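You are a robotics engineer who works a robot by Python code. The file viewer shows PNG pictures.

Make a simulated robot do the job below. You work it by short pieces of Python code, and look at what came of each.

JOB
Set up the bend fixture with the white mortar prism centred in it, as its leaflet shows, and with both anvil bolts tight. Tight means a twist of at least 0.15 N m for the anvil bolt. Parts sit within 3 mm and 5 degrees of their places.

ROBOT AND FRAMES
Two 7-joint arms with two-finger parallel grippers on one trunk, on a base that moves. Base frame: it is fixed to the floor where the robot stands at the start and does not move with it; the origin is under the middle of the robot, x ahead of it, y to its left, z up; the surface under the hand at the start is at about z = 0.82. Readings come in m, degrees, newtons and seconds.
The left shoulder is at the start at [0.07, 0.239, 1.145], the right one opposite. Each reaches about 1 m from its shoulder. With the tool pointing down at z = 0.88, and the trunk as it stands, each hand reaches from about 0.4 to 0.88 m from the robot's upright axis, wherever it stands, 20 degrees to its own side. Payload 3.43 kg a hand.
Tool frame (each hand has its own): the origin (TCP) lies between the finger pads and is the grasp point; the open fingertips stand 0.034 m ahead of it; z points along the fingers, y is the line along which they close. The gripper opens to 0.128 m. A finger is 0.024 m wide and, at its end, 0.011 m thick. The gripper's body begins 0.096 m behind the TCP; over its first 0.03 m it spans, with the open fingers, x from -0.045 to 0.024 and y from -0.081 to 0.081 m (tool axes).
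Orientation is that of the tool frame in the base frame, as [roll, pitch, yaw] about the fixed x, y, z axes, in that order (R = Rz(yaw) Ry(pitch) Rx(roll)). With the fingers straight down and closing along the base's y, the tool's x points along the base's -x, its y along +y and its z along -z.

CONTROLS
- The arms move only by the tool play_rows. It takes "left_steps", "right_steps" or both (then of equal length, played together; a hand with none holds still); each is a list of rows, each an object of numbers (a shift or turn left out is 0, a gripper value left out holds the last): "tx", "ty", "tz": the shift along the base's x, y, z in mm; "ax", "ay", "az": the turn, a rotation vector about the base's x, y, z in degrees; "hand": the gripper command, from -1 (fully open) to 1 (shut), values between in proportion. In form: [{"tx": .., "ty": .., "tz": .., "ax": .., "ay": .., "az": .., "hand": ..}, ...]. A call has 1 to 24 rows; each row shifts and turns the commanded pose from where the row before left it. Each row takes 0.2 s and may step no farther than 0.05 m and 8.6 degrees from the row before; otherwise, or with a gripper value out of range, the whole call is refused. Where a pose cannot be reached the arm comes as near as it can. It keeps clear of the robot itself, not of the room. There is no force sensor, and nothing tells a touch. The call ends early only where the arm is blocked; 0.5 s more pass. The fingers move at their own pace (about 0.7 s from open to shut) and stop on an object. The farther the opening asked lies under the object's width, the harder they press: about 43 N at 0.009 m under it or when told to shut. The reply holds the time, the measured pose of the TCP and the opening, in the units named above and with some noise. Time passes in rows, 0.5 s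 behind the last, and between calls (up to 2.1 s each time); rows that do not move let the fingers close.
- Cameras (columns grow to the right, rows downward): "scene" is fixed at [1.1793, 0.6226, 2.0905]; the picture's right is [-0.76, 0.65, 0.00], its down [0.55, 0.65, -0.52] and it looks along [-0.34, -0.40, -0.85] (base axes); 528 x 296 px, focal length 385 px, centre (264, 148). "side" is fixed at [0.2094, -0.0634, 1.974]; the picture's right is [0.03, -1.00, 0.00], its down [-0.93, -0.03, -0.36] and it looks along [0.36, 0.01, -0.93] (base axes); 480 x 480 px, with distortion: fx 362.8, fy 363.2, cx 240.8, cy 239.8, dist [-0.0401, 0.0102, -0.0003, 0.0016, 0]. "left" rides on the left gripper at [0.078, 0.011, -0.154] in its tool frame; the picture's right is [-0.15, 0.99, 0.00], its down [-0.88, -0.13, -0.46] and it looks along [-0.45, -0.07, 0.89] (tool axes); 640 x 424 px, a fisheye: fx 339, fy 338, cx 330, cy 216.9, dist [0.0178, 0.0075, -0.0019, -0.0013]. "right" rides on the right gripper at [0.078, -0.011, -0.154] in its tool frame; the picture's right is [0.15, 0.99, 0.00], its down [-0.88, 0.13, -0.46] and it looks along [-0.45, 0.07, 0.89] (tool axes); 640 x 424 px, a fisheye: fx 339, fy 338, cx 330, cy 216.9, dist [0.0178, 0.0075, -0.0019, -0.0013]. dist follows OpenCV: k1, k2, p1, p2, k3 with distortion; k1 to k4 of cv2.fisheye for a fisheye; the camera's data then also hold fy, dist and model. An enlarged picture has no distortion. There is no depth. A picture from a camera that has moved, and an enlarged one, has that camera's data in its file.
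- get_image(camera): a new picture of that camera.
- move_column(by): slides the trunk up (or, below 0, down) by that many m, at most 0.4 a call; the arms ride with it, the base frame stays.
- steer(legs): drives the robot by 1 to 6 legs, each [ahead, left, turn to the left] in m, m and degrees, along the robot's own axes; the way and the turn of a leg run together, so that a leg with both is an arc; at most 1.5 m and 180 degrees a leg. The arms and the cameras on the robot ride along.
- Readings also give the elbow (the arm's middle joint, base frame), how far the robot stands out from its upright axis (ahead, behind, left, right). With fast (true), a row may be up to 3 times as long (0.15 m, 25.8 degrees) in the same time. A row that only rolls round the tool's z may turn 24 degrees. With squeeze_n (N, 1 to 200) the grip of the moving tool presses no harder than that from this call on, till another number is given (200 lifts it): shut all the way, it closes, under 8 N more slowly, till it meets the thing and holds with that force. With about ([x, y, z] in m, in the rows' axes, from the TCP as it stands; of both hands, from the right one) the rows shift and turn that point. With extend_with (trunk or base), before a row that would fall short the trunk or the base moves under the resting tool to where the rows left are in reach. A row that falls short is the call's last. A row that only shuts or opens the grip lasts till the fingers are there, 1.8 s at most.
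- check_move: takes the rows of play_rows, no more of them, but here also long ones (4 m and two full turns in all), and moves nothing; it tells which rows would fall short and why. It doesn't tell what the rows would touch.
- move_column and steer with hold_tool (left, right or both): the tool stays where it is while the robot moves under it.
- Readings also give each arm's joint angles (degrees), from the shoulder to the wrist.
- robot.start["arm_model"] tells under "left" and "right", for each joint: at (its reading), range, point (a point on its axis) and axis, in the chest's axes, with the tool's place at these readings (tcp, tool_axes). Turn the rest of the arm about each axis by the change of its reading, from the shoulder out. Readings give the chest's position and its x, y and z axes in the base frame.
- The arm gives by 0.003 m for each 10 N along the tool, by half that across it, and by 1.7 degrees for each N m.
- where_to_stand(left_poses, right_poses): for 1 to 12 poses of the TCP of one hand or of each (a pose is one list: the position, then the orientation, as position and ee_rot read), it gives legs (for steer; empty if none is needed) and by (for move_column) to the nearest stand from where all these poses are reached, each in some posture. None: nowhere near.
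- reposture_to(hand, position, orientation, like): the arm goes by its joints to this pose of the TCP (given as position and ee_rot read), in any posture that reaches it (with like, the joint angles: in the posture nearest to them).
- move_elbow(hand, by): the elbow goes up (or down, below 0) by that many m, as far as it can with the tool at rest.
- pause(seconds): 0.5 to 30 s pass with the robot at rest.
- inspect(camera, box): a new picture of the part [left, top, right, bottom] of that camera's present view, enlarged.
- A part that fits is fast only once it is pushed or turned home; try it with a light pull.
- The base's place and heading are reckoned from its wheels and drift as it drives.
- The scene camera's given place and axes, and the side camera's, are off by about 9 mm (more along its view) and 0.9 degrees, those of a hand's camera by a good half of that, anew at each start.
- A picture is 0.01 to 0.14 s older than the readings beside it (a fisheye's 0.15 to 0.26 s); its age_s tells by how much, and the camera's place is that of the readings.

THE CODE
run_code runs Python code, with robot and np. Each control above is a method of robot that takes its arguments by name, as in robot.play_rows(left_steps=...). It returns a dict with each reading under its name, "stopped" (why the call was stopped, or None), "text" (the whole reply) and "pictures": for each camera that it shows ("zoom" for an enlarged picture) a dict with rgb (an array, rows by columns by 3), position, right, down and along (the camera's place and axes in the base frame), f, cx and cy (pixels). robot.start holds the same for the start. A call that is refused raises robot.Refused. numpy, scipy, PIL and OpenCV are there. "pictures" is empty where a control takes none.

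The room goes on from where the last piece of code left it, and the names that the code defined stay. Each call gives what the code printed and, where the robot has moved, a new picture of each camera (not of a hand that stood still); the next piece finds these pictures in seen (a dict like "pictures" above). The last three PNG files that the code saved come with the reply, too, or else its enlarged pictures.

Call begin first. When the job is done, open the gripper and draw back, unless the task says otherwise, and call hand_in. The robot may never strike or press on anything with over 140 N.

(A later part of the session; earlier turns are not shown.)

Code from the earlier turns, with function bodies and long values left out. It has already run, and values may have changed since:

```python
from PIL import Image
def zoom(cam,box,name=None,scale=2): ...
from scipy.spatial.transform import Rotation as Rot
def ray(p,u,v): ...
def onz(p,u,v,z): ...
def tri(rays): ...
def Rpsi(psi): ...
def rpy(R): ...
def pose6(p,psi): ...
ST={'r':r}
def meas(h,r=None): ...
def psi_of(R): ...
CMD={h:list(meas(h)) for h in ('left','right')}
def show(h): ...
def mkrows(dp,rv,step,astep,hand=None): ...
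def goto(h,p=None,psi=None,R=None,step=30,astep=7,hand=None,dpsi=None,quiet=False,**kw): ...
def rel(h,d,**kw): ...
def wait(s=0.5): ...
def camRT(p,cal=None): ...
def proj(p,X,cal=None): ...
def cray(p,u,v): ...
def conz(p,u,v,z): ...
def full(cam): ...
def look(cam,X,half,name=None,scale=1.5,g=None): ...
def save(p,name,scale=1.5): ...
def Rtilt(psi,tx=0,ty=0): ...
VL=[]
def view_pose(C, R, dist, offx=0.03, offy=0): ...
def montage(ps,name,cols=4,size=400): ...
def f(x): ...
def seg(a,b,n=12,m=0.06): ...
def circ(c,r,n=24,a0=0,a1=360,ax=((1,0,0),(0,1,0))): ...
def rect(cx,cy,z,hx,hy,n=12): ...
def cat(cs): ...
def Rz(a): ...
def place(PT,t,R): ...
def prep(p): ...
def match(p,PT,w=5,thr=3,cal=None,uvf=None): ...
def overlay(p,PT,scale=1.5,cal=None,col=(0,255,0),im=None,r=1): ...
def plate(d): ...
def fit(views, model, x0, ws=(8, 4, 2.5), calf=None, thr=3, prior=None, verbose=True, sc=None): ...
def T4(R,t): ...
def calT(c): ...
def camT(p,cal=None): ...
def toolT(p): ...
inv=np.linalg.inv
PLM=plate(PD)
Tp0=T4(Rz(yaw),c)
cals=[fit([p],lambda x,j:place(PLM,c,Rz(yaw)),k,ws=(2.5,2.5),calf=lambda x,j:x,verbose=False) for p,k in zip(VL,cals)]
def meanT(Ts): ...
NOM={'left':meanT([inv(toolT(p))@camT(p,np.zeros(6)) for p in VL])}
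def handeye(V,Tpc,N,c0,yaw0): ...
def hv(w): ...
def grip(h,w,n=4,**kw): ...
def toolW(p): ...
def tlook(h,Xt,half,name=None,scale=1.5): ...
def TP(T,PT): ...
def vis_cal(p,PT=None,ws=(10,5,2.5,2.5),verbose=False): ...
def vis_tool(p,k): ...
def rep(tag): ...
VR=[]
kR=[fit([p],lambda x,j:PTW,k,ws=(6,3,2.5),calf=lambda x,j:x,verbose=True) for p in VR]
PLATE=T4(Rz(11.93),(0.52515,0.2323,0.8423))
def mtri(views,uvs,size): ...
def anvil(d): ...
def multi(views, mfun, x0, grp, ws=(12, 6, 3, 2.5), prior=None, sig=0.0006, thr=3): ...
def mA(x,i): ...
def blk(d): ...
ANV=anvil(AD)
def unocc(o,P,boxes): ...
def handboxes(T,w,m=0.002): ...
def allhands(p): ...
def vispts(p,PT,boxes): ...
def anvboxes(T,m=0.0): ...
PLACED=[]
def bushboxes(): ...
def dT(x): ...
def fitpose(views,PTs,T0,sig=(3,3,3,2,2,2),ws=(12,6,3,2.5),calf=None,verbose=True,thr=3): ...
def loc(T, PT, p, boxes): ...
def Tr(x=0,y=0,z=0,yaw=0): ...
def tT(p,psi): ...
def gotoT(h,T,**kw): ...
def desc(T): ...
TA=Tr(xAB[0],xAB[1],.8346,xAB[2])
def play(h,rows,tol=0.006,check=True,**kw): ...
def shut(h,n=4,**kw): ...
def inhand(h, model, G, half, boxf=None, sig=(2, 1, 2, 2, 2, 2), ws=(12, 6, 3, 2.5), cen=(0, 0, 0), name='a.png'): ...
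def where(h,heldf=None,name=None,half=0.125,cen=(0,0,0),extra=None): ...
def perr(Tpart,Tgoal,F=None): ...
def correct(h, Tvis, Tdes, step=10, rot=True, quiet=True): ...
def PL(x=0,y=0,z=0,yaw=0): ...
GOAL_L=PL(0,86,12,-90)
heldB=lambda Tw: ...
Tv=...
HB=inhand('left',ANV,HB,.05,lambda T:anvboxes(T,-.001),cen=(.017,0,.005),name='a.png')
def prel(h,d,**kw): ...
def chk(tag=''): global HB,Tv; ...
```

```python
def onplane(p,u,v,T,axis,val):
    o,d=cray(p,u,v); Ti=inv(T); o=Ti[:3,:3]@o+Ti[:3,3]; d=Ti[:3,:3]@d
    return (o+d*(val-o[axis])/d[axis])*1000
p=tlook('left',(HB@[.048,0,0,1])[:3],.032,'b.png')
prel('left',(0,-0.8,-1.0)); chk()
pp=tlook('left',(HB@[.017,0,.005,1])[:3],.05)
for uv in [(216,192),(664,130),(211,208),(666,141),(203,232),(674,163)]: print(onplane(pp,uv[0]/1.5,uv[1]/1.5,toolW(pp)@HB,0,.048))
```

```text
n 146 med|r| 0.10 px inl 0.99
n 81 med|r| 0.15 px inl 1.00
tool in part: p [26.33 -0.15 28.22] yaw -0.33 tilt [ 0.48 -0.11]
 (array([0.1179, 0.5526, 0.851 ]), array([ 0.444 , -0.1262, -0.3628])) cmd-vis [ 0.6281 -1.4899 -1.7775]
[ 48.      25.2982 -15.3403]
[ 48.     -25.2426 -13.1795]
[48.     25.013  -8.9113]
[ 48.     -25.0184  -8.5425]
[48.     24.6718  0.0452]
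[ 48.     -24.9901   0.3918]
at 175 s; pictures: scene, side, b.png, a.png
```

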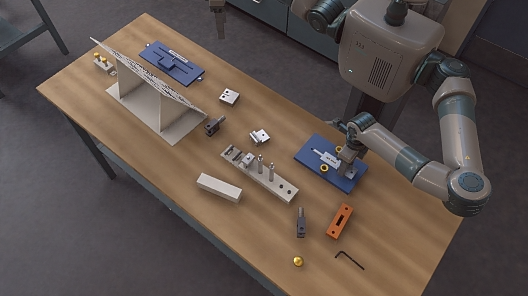

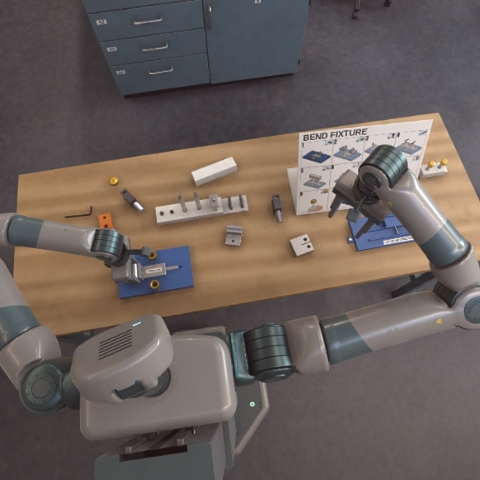

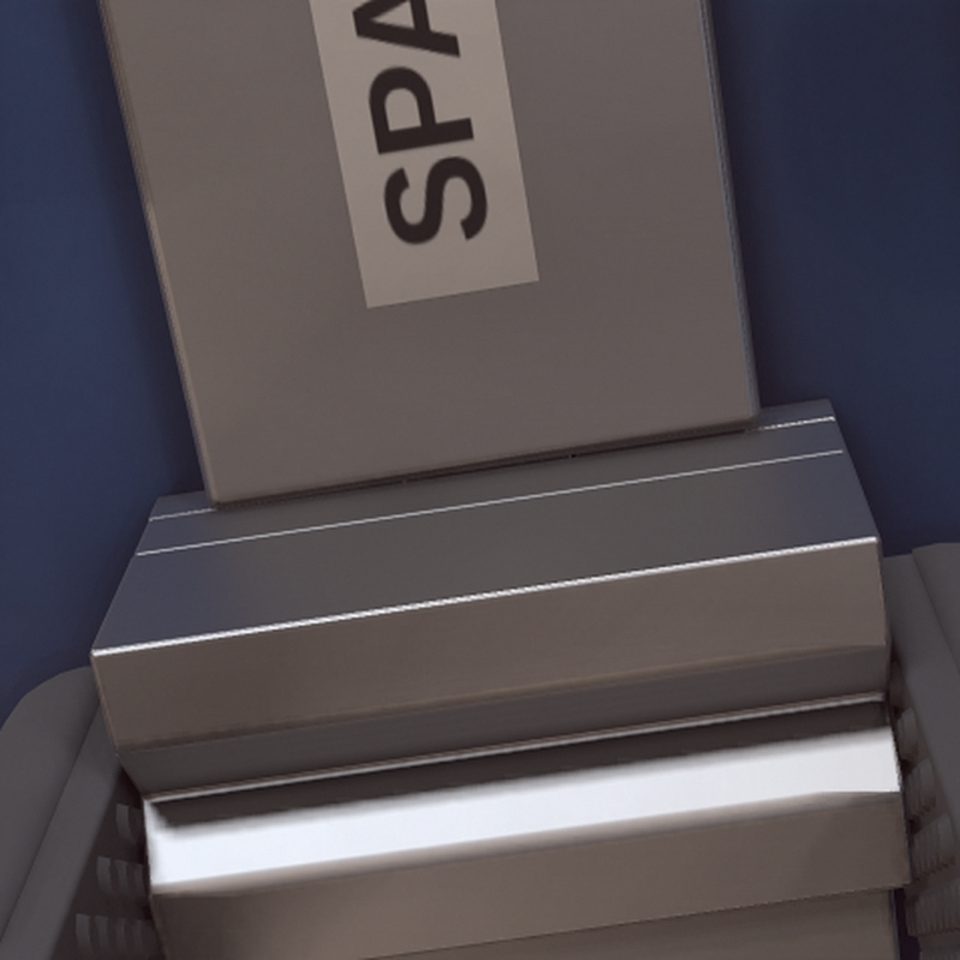

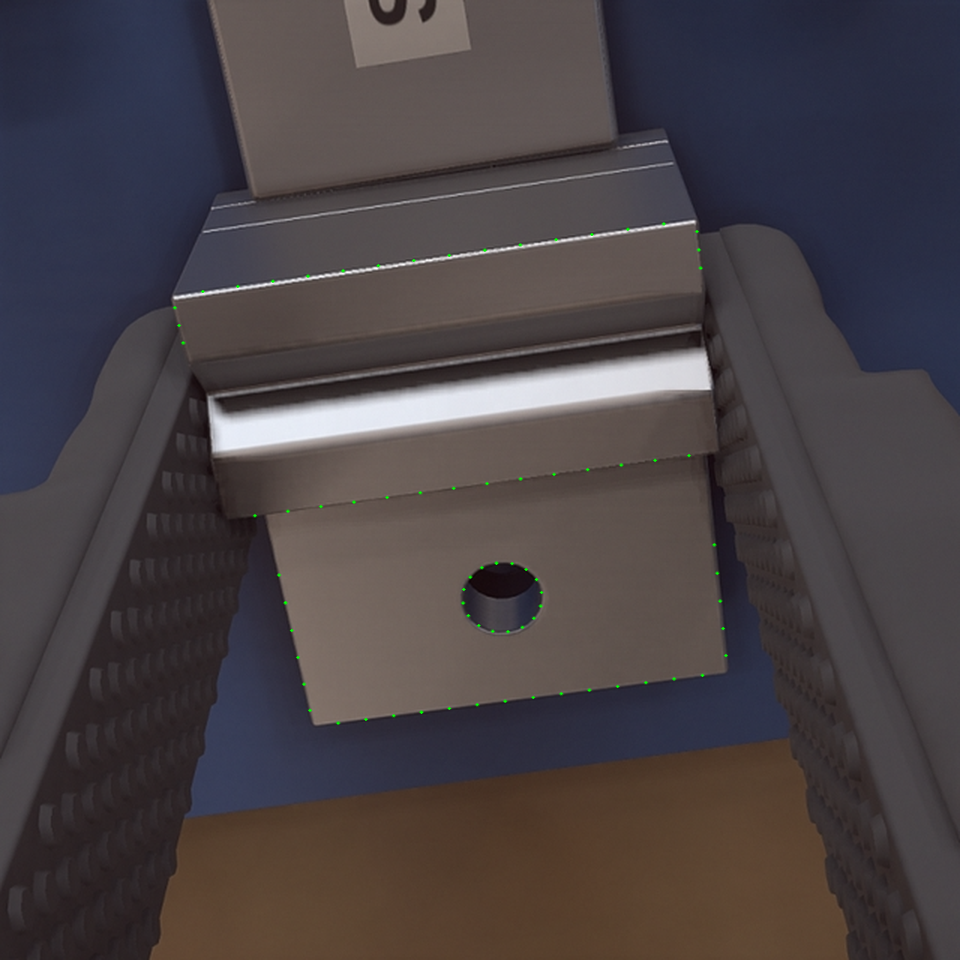

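```python
prel('left',(-0.4,0.8,1.0))
grip('left',0.066); rel('left',(0,0,50),step=15); wait(.5)
GOAL_L=PL(0,86,14,-90); GOAL_R=PL(0,-86,14,90)
AD=np.array([.02485,-.0139,.02425,.04785,.020,.0046]); ANV=anvil(AD)
PLACED[:]=anvboxes(GOAL_L,.002)
def placed_check(h,model,Tg,half,boxf=None,cen=(0,0,0),sig=(2,2,.3,.2,.2,2),name='a.png',ws=(12,6,3,2.5),ccen=(0,0,0)):
    where(h,cen=ccen); p0,k=ST['vp']
    p=look(h,(Tg@np.r_[cen,1])[:3],half); assert np.allclose(p['position'],p0['position'],atol=2e-4)
    m=loc(Tg,model,p,allhands(p)+(boxf(Tg) if boxf else []))
    T,x=fitpose([p],[m],Tg,sig=sig,calf=lambda x,i:k,ws=ws)
    if name: overlay(p,TP(T,m),1.5,k).save(name)
    print('placed error',perr(T,Tg)); return T
TAL=placed_check('left',ANV,GOAL_L,.05,lambda T:anvboxes(T,-.001),cen=(.017,0,.005))
```

```text
left p [0.5114 0.2909 0.9313] psi 101.40 tilt [ 0.37 -0.33] open 0.0659 err(mm) [-1.45  0.57 -1.09] q [102.6  34.7 -99.2 139.3 -85.2  80.5  14.7] stop None
n 152 med|r| 0.09 px inl 0.99
n 92 med|r| 0.19 px inl 0.99
placed error (array([ 0.0109, -0.1661,  0.2699]), array([ 0.1041, -0.0194, -0.4098]))
at 179 s; pictures: scene, left, side, a.png
```

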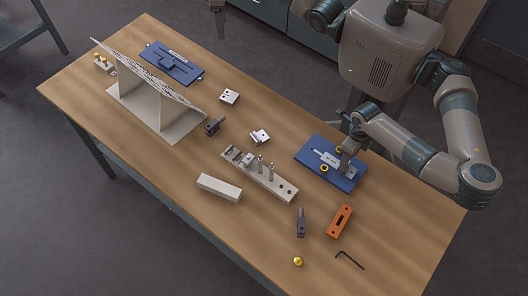

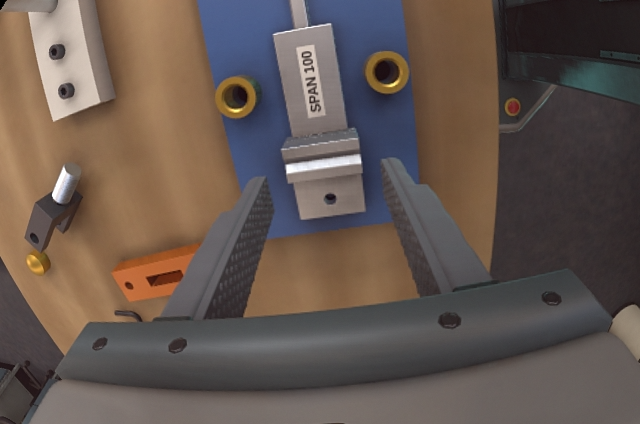

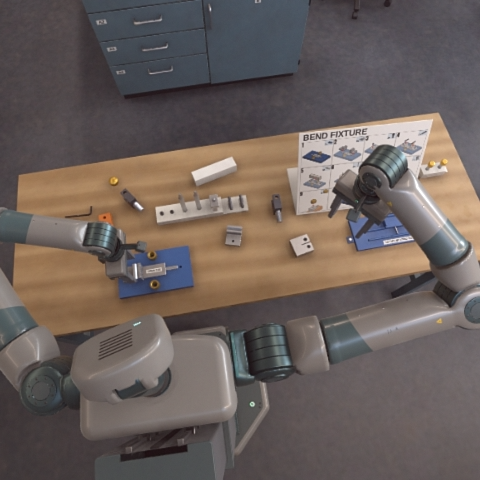

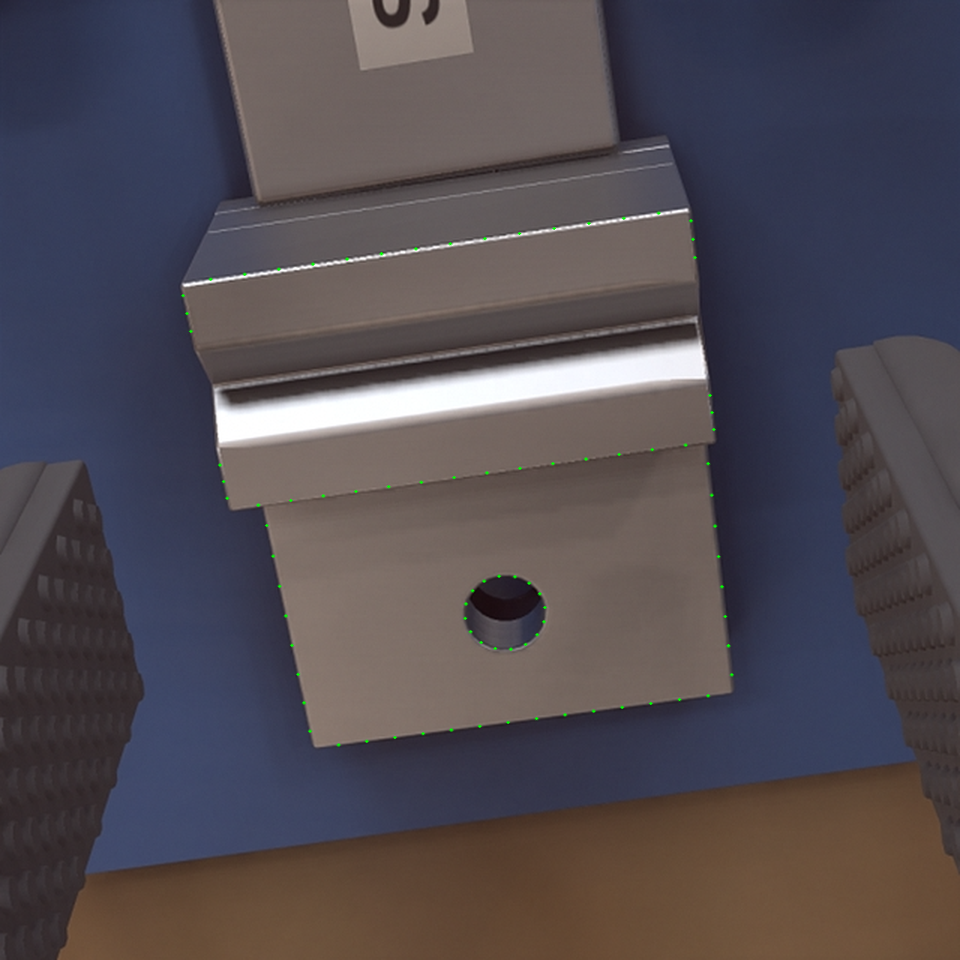

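```python
ZT=0.8206
GA=tT((.028,0,.028),0)
goto('left',(None,None,0.97)); grip('left',0.072)
gotoT('left',Tr(z=.11)@TA@GA)
gotoT('left',Tr(z=.035)@TA@GA,step=20); wait(.5)
p=look('left',(TA@[.017,0,0,1])[:3],0.06)
m=loc(TA,ANV,p,allhands(p)+anvboxes(TA,-.001))
T,x=fitpose([p],[m],TA,sig=(3,3,.5,.05,.05,2)); print(x,desc(inv(T)@toolW(p)))
overlay(p,TP(T,m),1.5).save('a.png'); Tsee=toolW(p)
```

```text
left p [0.5129 0.2901 0.9686] psi 101.40 tilt [ 0.37 -0.33] open 0.0659 err(mm) [ 0.05 -0.23 -1.4 ] q [107.2  35.1 -96.4 138.2 -78.4  81.7  12.9] stop None
left p [ 0.6697 -0.0233  0.9716] psi -4.50 tilt [-0.51 -0.16] open 0.0722 err(mm) [ 0.1  -0.48 -1.  ] q [  98.8  -10.7  -88.9   82.7  -81.    90.3 -101. ] stop None
left p [ 0.6684 -0.0209  0.8962] psi -4.40 tilt [-0.41 -0.17] open 0.0722 err(mm) [-1.2   1.92 -1.4 ] q [  92.9  -10.8  -94.    83.8  -86.4   85.6 -100. ] stop None
n 96 med|r| 0.17 px inl 0.93
[ 0.151  -0.3742 -0.4036 -0.0059 -0.021   0.0732] p [28.92  0.14 60.4 ] yaw -179.96 tilt [-0.44 -0.12]
at 186 s; pictures: scene, left, side, a.png
```

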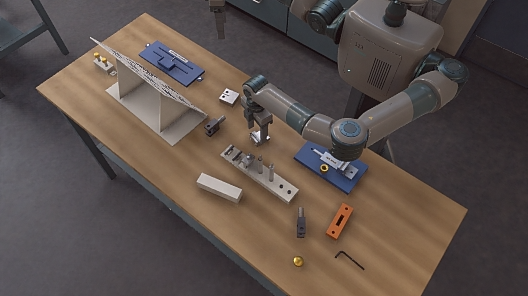

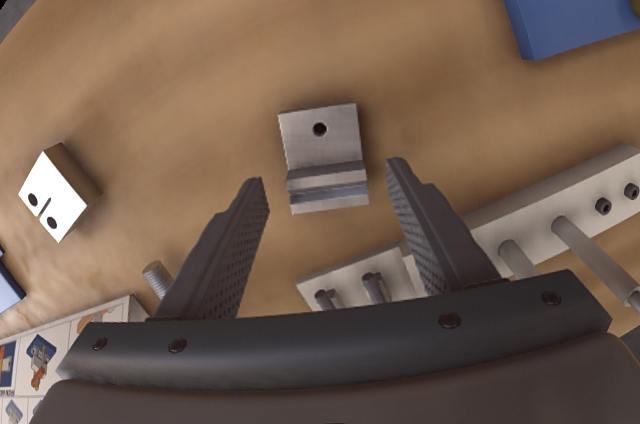

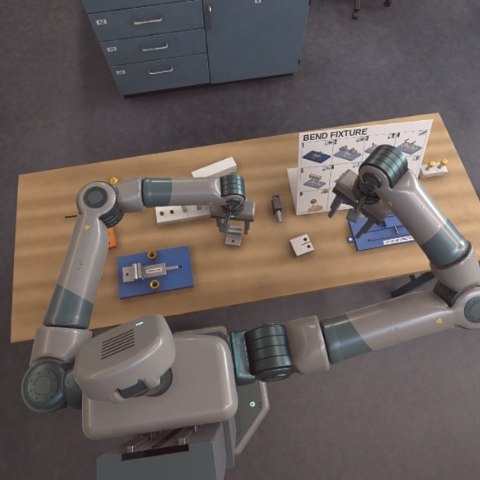

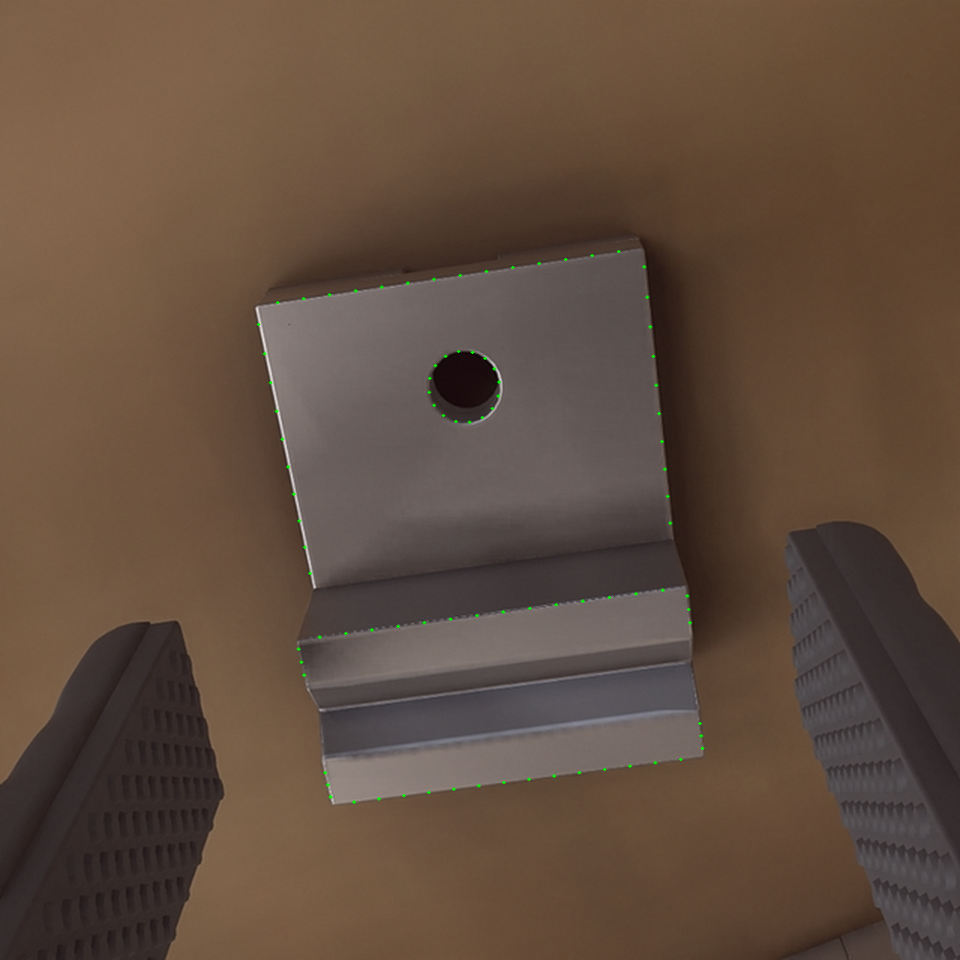

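```python
correct('left',Tsee,T@GA,step=10); shut('left',squeeze_n=30); show('left')
rel('left',(0,0,10),step=5); rel('left',(0,0,70),step=20); wait(.5)
HB=inhand('left',ANV,inv(GA),.05,lambda T:anvboxes(T,-.001),cen=(.017,0,.005),name=None)
gotoT('left',PL(0,-88,14+60,90)@inv(HB)) 
gotoT('left',PL(0,-88,14+15,90)@inv(HB),step=15); wait(.5)
HB=inhand('left',ANV,HB,.05,lambda T:anvboxes(T,-.001),cen=(.017,0,.005),name='b.png')
Tv=where('left',heldB,'a.png',cen=(0,-.05,0),half=.11); print(perr(Tv@HB,GOAL_R))
```

```text
left p [ 0.6686 -0.023   0.8642] psi -4.50 tilt [ 0.2  -0.02] open 0.05 err(mm) [-0.08 -0.11 -1.  ] q [ 90.7 -10.9 -96.3  84.4 -89.1  83.5 -99.3] stop None
left p [ 0.6684 -0.023   0.8738] psi -4.50 tilt [0.21 0.08] open 0.05 err(mm) [-0.28 -0.11 -1.4 ] q [ 91.5 -10.9 -95.7  84.3 -88.4  84.1 -99.4] stop None
left p [ 0.6675 -0.0221  0.9446] psi -4.60 tilt [0.11 0.09] open 0.05 err(mm) [-1.18  0.79 -0.6 ] q [ 96.8 -10.4 -90.8  84.4 -83.5  88.6 -99.7] stop None
n 77 med|r| 0.12 px inl 0.83
tool in part: p [28.24 -0.13 28.95] yaw 179.88 tilt [-0.7  -0.21]
left p [0.5364 0.1737 0.9456] psi 101.60 tilt [ 0.43 -0.63] open 0.05 err(mm) [-1.23 -0.16  0.35] q [101.   16.7 -95.3 128.9 -83.7  81.2  23. ] stop None
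left p [0.5356 0.1745 0.8986] psi 101.60 tilt [ 0.34 -0.65] open 0.05 err(mm) [-2.03  0.64 -1.65] q [ 96.5  16.3 -99.  129.3 -90.5  79.8  24.4] stop None
n 80 med|r| 0.11 px inl 0.96
tool in part: p [28.4  -0.12 28.77] yaw 179.98 tilt [-0.63  0.46]
n 43 med|r| 0.06 px inl 0.98
(array([-1.5855, -1.1841, 13.6623]), array([-0.1517, -0.7401, -0.2472]))
at 198 s; pictures: scene, left, side, b.png, a.png
```

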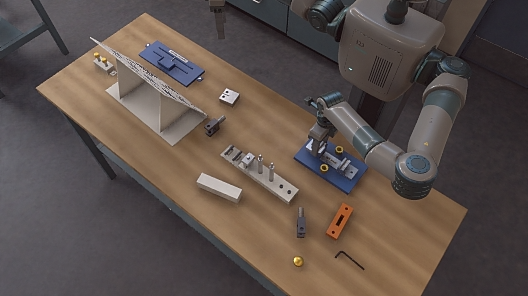

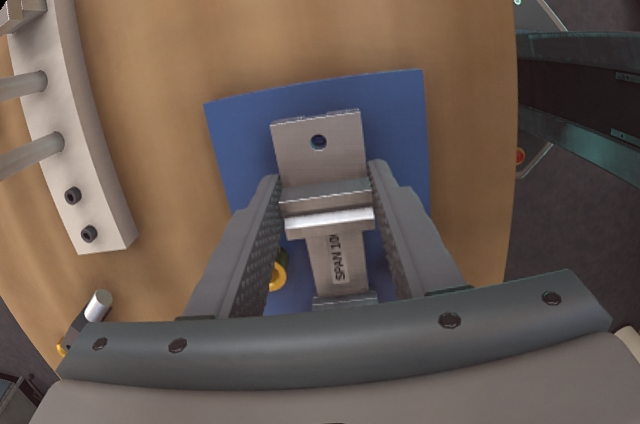

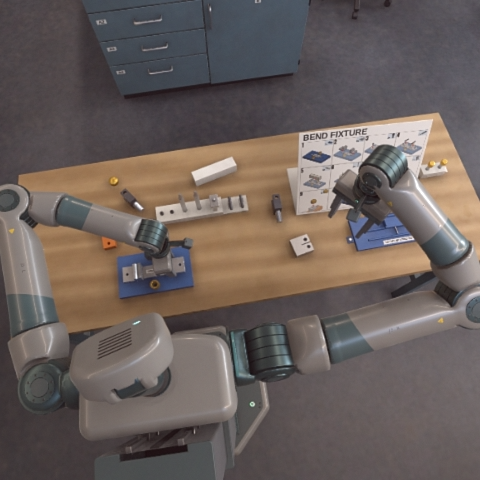

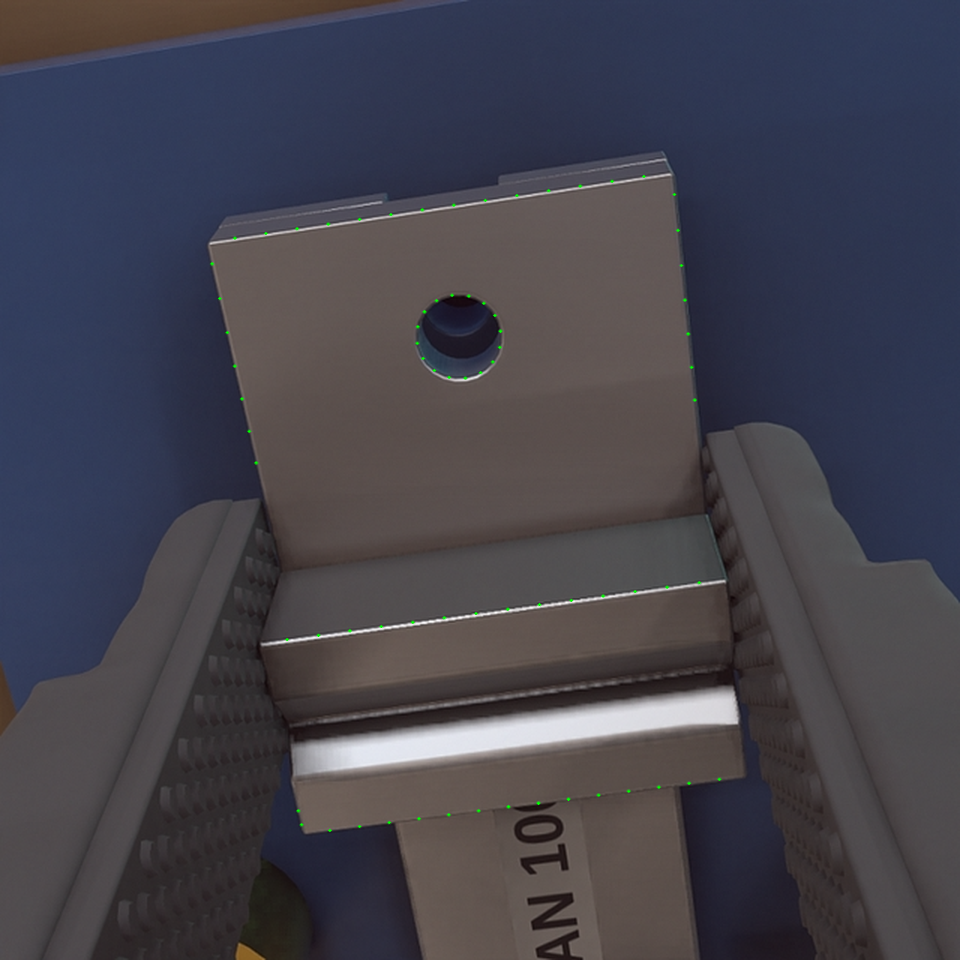

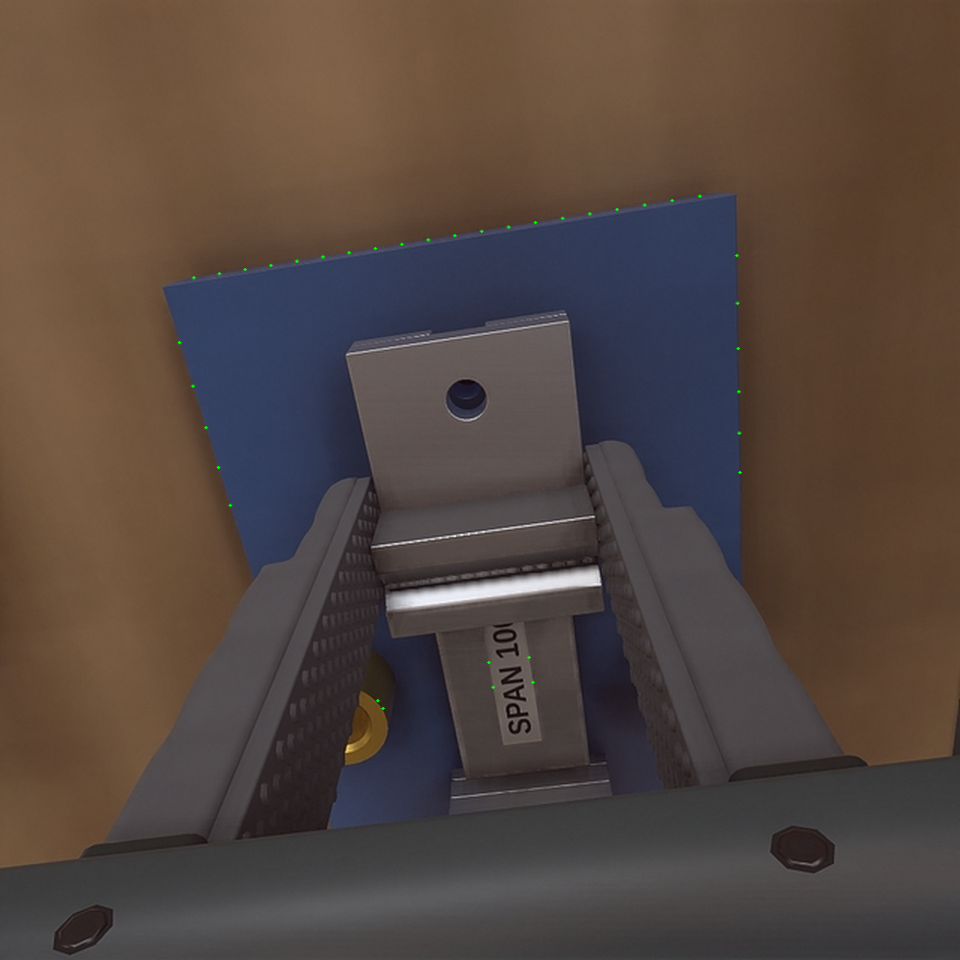

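```python
def plate_view(o,th=0.022,n=24):
    o=(inv(PLATE)@np.r_[o,1])[:3]; hx,hy=.07,.12; cs=[]
    for ax,s,h in((0,-1,hx),(0,1,hx),(1,-1,hy),(1,1,hy)):
        a,b=((s*hx,-hy),(s*hx,hy)) if ax==0 else ((-hx,s*hy),(hx,s*hy))
        out=s*o[ax]-h
        if out<=0: cs.append(seg(a+(0,),b+(0,),n,.03))
        else:
            cs.append(seg(a+(-th,),b+(-th,),n,.03))
            if out>0.05: cs.append(seg(a+(0,),b+(0,),n,.03))
    cs+=[circ((0,s*.086,0),.0042,16) for s in(-1,1)]+[circ((s*.05,0,.022),.014,30) for s in(-1,1)]+rect(0,0,.0072,.006,.025,6)
    return cat(cs)
vs=[VL[5],VL[16],VL[17],VR[0],VR[4]]; ks=[camT(VL[i],cals[i]) for i in(5,16,17)]
kk=[cals[5],cals[16],cals[17],kR[0],kR[4]]
for p,k,TT in zip(vs,kk,[Tp0]*3+[PLATE]*2):
    o=camRT(p,k)[1]; print((inv(PLATE)@np.r_[o,1]).round(3), fit([p],lambda x,i:TP(TT,plate_view(o,x[0])),[.021],ws=(2,2),calf=lambda x,i:k,verbose=False,prior=lambda x:[(x[0]-.021)*10]))
def handboxes(T,w,m=0.002):
    hw=w/2; B=[]
    for s in(-1,1):
        for (y1,z0,z1) in((.012,-.005,.034),(.024,-.1,.008)):
            ys=sorted([s*(hw-m*.5),s*(hw+y1+m)]); B.append((T,(-.012-m,ys[0],z0),(.012+m,ys[1],z1+m)))
    B.append((T,(-.05,-.11,-.2),(.025,.11,-.095)))
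    return B
def where(h,heldf=None,name=None,half=0.125,cen=(0,0,0),extra=None):
    p=look(h,(PLATE@np.r_[cen,1])[:3],half); Tw=toolW(p)
    B=allhands(p)+PLACED+bushboxes()+(heldf(Tw) if heldf else [])
    M=TP(PLATE,plate_view(camRT(p)[1]))
    m=vispts(p,M,B)
    if extra is not None: m=cat([m,vispts(p,extra,allhands(p)+(heldf(Tw) if heldf else []))])
    k=vis_cal(p,m,verbose=True); T=vis_tool(p,k); ST['vp']=(p,k)
    if name: overlay(p,m,1.5,k).save(name)
    return T
Tv=where('left',heldB,'a.png',cen=(0,-.05,0),half=.11); print(perr(Tv@HB,GOAL_R))
```

```text
[-0.129 -0.072  0.289  1.   ] [0.0182]
[0.011 0.11  0.316 1.   ] [0.021]
[-0.032 -0.08   0.314  1.   ] [0.021]
[-0.079 -0.091  0.338  1.   ] [-0.0056]
[-0.08  -0.11   0.307  1.   ] [-0.005]
n 66 med|r| 0.06 px inl 1.00
(array([-1.6959, -2.2557, 13.6451]), array([-0.2514, -0.8814, -0.2584]))
at 198 s; pictures: a.png
```

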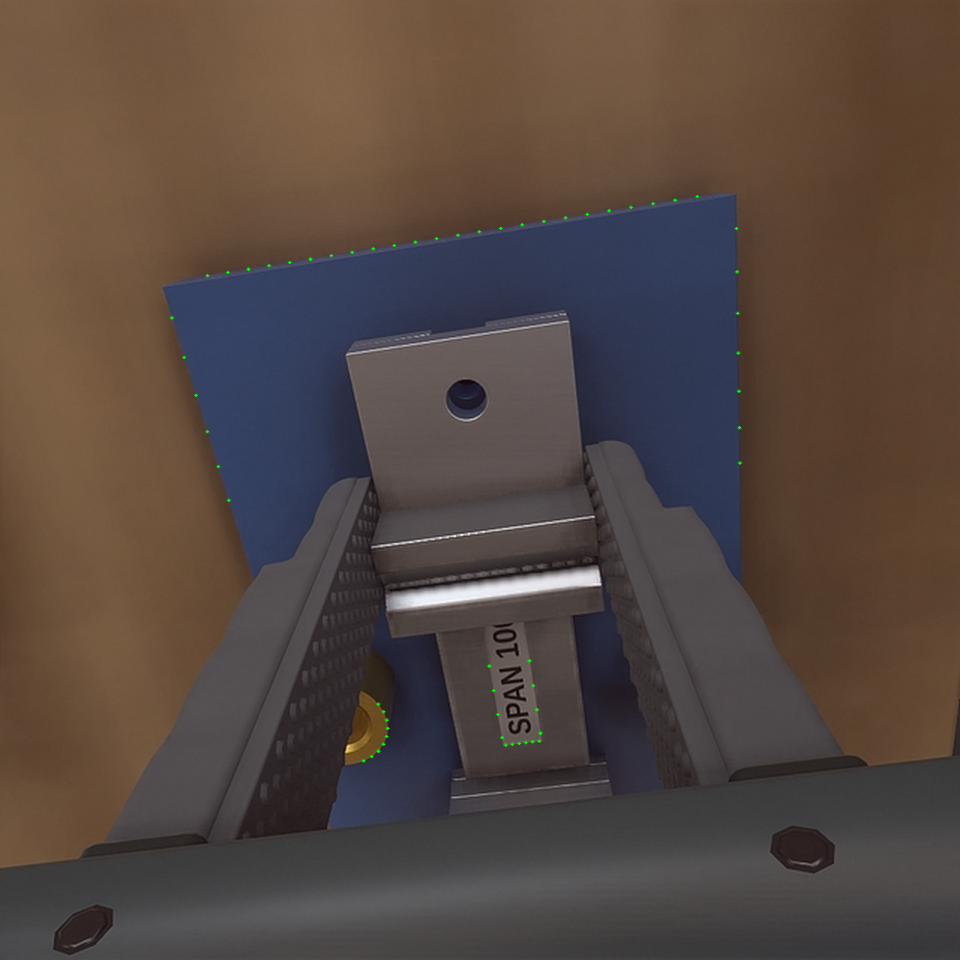

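```python
def hb():
    return inhand('left',ANV,inv(GA),.05,lambda T:anvboxes(T,-.001),cen=(.017,0,.005),name='a.png',sig=(2,1,2,.02,1,.3))
HB=hb()
for z in (8,3.5,1.0):
    correct('left',Tv,PL(0,-87.2,14+z,90)@inv(HB),step=4); wait(.5)
    Tv=where('left',heldB,cen=(0,-.05,0),half=.11); print(z,perr(Tv@HB,GOAL_R))
HB=hb(); print(perr(Tv@HB,GOAL_R))
```

```text
n 80 med|r| 0.17 px inl 0.97
tool in part: p [28.4   0.05 28.8 ] yaw 179.84 tilt [-0.58  0.  ]
n 69 med|r| 0.09 px inl 1.00
8 (array([ 0.2395, -1.6661,  8.9775]), array([ 0.1239,  0.0037, -0.0952]))
n 71 med|r| 0.08 px inl 1.00
3.5 (array([ 0.1284, -0.9043,  2.9997]), array([ 0.1922,  0.0406, -0.0777]))
n 69 med|r| 0.10 px inl 1.00
1.0 (array([-0.3102, -1.5059,  1.9384]), array([-0.2164, -0.1769, -0.0734]))
n 80 med|r| 0.17 px inl 0.96
tool in part: p [28.43  0.05 28.76] yaw 179.83 tilt [-0.64  0.  ]
(array([-0.3049, -1.5019,  1.9562]), array([-0.1641, -0.1767, -0.0632]))
at 201 s; pictures: scene, left, side, a.png
```

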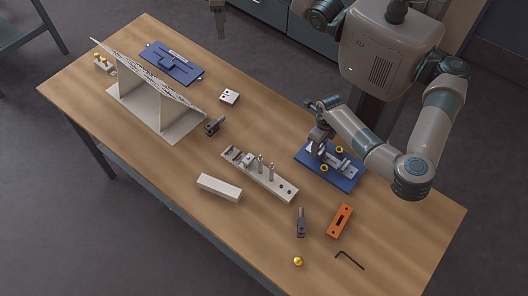

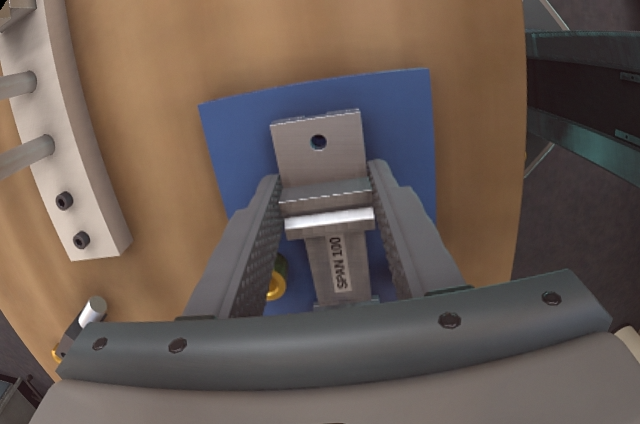

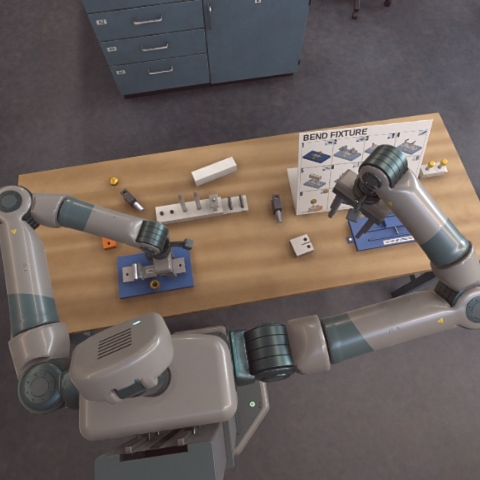

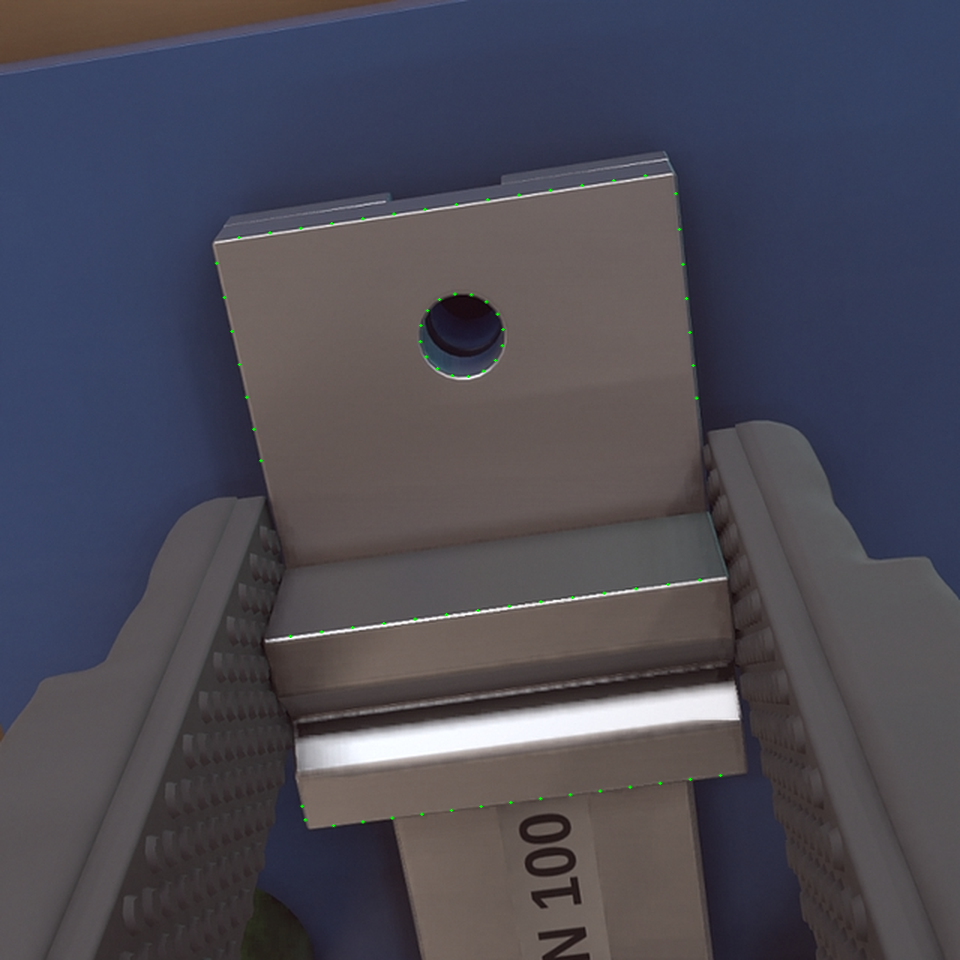

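```python
def chk(tag=''):
    global HB,Tv
    wait(.5); Tv=where('left',heldB,cen=(0,-.05,0),half=.11); HB=hb(); print(tag,perr(Tv@HB,GOAL_R),'cmd-vis',PLATE[:3,:3].T@(CMD['left'][0]-Tv[:3,3])*1000)
prel('left',(0.3,1.8,-1.0)); chk()
prel('left',(0,0.5,-1.3)); chk()
prel('left',(0,0.5,-0.8)); chk()
```

```text
n 68 med|r| 0.07 px inl 0.99
n 79 med|r| 0.17 px inl 0.97
tool in part: p [27.91 -0.01 28.59] yaw 179.86 tilt [ 0.79 -0.  ]
 (array([ 0.0502, -0.5689,  1.4892]), array([-1.5055, -0.1274, -0.0832])) cmd-vis [1.7544 1.2244 0.4931]
n 69 med|r| 0.09 px inl 0.97
n 80 med|r| 0.16 px inl 0.99
tool in part: p [28.45  0.04 28.72] yaw 179.83 tilt [-0.68  0.  ]
 (array([0.1301, 0.1857, 0.7968]), array([-0.2725, -0.1607, -0.0024])) cmd-vis [ 1.7856  1.0332 -0.8516]
n 70 med|r| 0.08 px inl 0.99
n 80 med|r| 0.14 px inl 1.00
tool in part: p [28.45  0.03 28.72] yaw 179.83 tilt [-0.68  0.  ]
 (array([0.1846, 0.2126, 0.8567]), array([-0.3231, -0.1105,  0.0154])) cmd-vis [ 1.7093  1.4791 -1.6789]
at 204 s; pictures: scene, side, a.png
```

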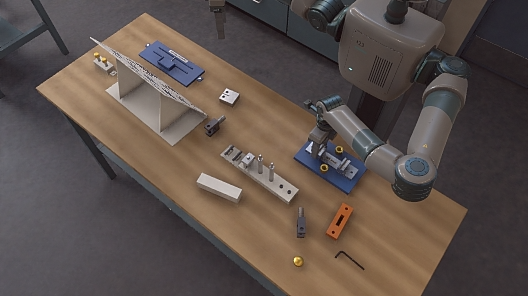

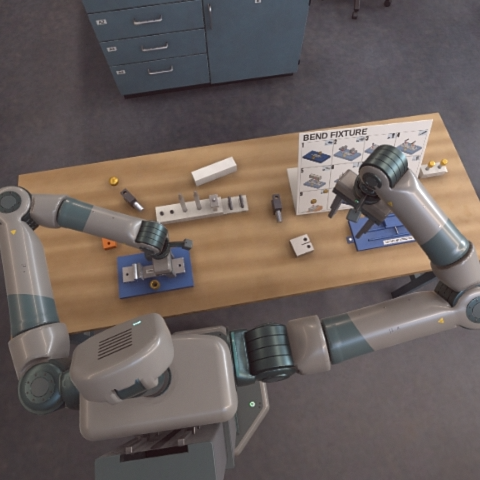

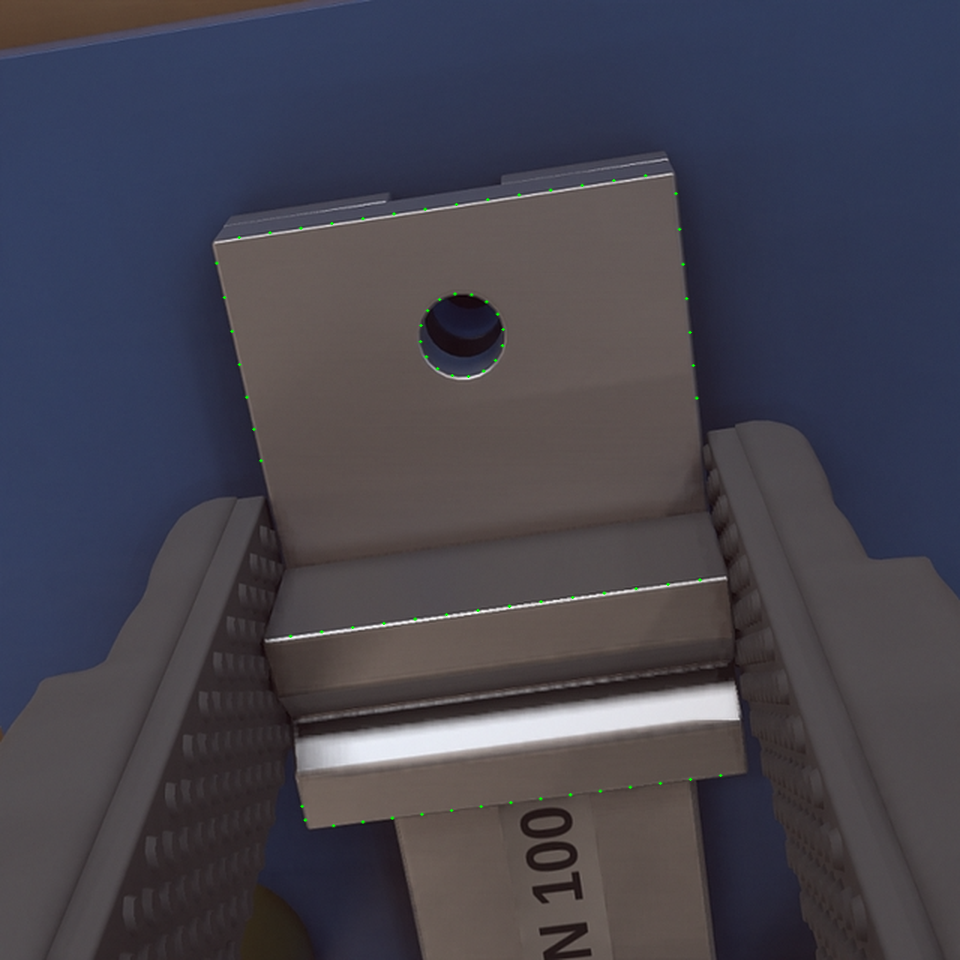

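```python
prel('left',(0,-0.6,1.0))
grip('left',0.066); rel('left',(0,0,50),step=15); wait(.5)
PLACED[:]=anvboxes(GOAL_L,.002)+anvboxes(GOAL_R,.002)
TAR=placed_check('left',ANV,GOAL_R,.05,lambda T:anvboxes(T,-.001),cen=(.017,0,.005),name=None)
ims=[]
for G in (GOAL_R,GOAL_L):
    R=Rpsi(101.9); cam=R@NOM['left'][:3,3]
    goto('left',np.r_[G[:2,3]-cam[:2],0.93],R=R); wait(.5)
    p=look('left',G[:3,3],.012); ims.append(p)
    T=placed_check('left',ANV,G,.05,lambda T:anvboxes(T,-.001),cen=(.017,0,.005),name=None)
    print('cam over hole',(inv(G)@camT(*ST['vp']))[:3,3]*1000)
montage(ims,'a.png',2,640)
```

```text
left p [0.5357 0.1779 0.9343] psi 101.90 tilt [ 0.07 -0.8 ] open 0.0661 err(mm) [-2.84  0.31 -0.73] q [ 99.8  17.3 -96.2 129.2 -85.2  80.9  23. ] stop None
n 91 med|r| 0.08 px inl 0.99
n 96 med|r| 0.15 px inl 0.96
placed error (array([0.2248, 0.2195, 0.0838]), array([ 0.6686, -0.0766,  0.0786]))
left p [0.5367 0.2272 0.9265] psi 101.70 tilt [ 0.22 -0.06] open 0.0661 err(mm) [-1.19  0.19 -3.5 ] q [ 99.2  24.2 -97.2 132.4 -86.3  81.8  19.2] stop None
n 132 med|r| 0.13 px inl 0.97
n 96 med|r| 0.10 px inl 0.99
placed error (array([ 0.2883,  0.2007, -0.0052]), array([0.5064, 0.025 , 0.0608]))
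cam over hole [  3.6212   3.3441 225.1499]
left p [0.4996 0.3956 0.9281] psi 101.70 tilt [ 0.12 -0.08] open 0.0661 err(mm) [-2.73  0.31 -1.9 ] q [ 101.7   53.  -100.5  141.2  -86.6   83.8   -0.8] stop None
n 106 med|r| 0.09 px inl 0.97
n 77 med|r| 0.16 px inl 0.97
placed error (array([0.0693, 0.0376, 0.2588]), array([ 0.2435, -0.0598, -0.431 ]))
cam over hole [ -4.314   -3.3771 225.3474]
at 211 s; pictures: scene, left, side, a.png
```

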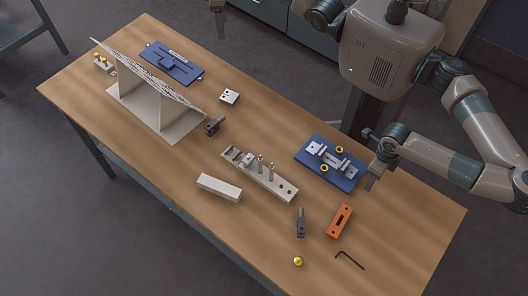

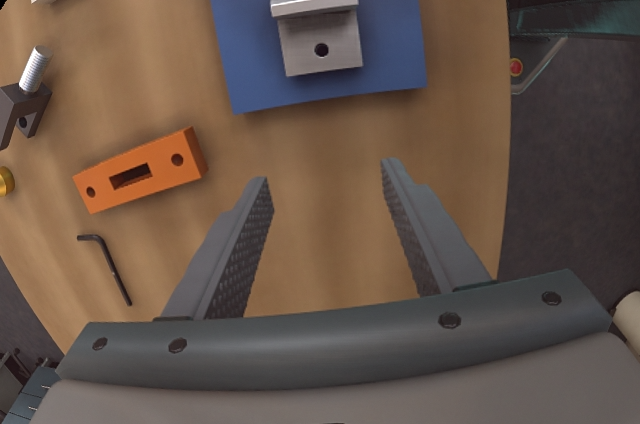

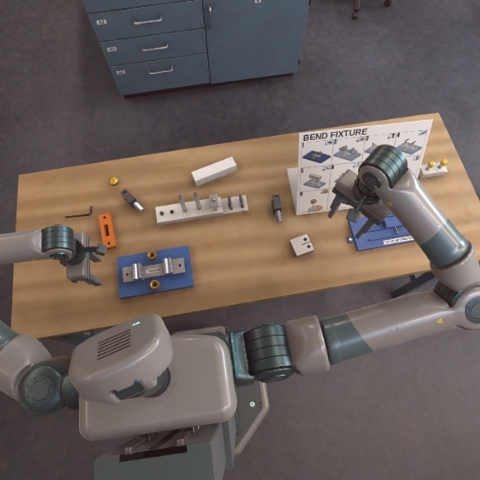

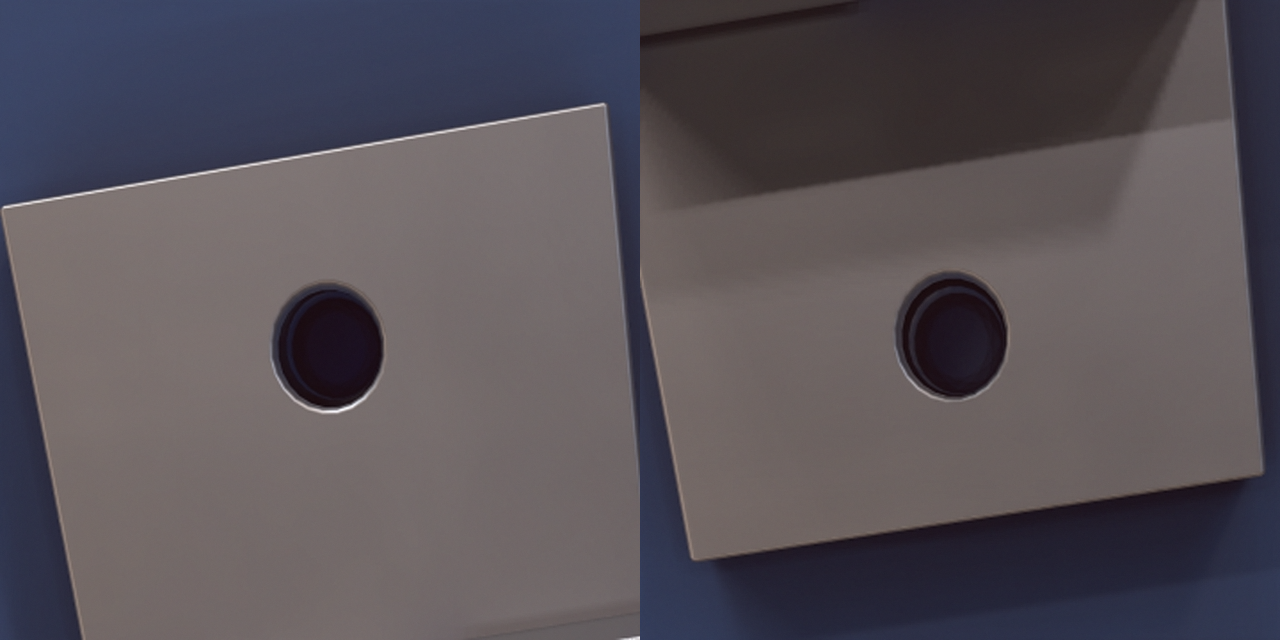

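```python
goto('left',(None,None,1.02))
RK=dict(bolts=(.738,.21,.85),posts=(.757,.13,.89),blade=(.77,.05,.87),roll=(.785,-.022,.84))
VK={k:[] for k in RK}
for pos,psi in [((0.70,0.26,1.0),102),((0.70,0.20,1.01),12),((0.72,0.05,1.03),12),((0.76,0.04,1.03),102)]:
    goto('left',pos,psi=psi); wait(.6)
    for k in RK:
        try: VK[k].append(look('left',RK[k],{'bolts':.04,'posts':.07,'blade':.05,'roll':.055}[k]))
        except Exception as e: print(k,e); VK[k].append(None)
bl=Image.new('RGB',(640,640))
montage([p or bl for p in VK['bolts']+VK['posts']],'a.png',4,480)
montage([p or bl for p in VK['blade']+VK['roll']],'b.png',4,480)
```

```text
left p [0.5027 0.3955 1.018 ] psi 101.70 tilt [0.1  0.02] open 0.0661 err(mm) [ 0.37  0.21 -2.  ] q [111.5  52.7 -93.9 137.9 -71.7  89.2  -3.5] stop None
left p [0.6998 0.2611 0.9981] psi 101.70 tilt [0.1  0.02] open 0.0661 err(mm) [-0.2  1.1 -1.9] q [104.3  23.8 -95.8 102.1 -77.4  87.3 -10.9] stop None
blade -46 is not a number from 0 to 424
roll -100 is not a number from 0 to 424
left p [0.6993 0.2008 1.0085] psi 12.10 tilt [-0.22  0.06] open 0.0661 err(mm) [-0.7  0.8 -1.5] q [100.8  16.7 -89.1  98.8 -79.1  92.4 -95.4] stop None
left p [0.7184 0.0508 1.0295] psi 12.30 tilt [-0.31  0.03] open 0.0661 err(mm) [-1.6  0.8 -0.5] q [102.5  -3.2 -88.2  80.5 -77.9  93.1 -93.5] stop None
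left p [0.7592 0.0402 1.0292] psi 102.10 tilt [ 0.41 -0.01] open 0.0661 err(mm) [-0.8  0.2 -0.8] q [105.4  -6.8 -94.2  70.  -74.1  89.3 -11.7] stop None
at 227 s; pictures: scene, left, side, a.png, b.png
```

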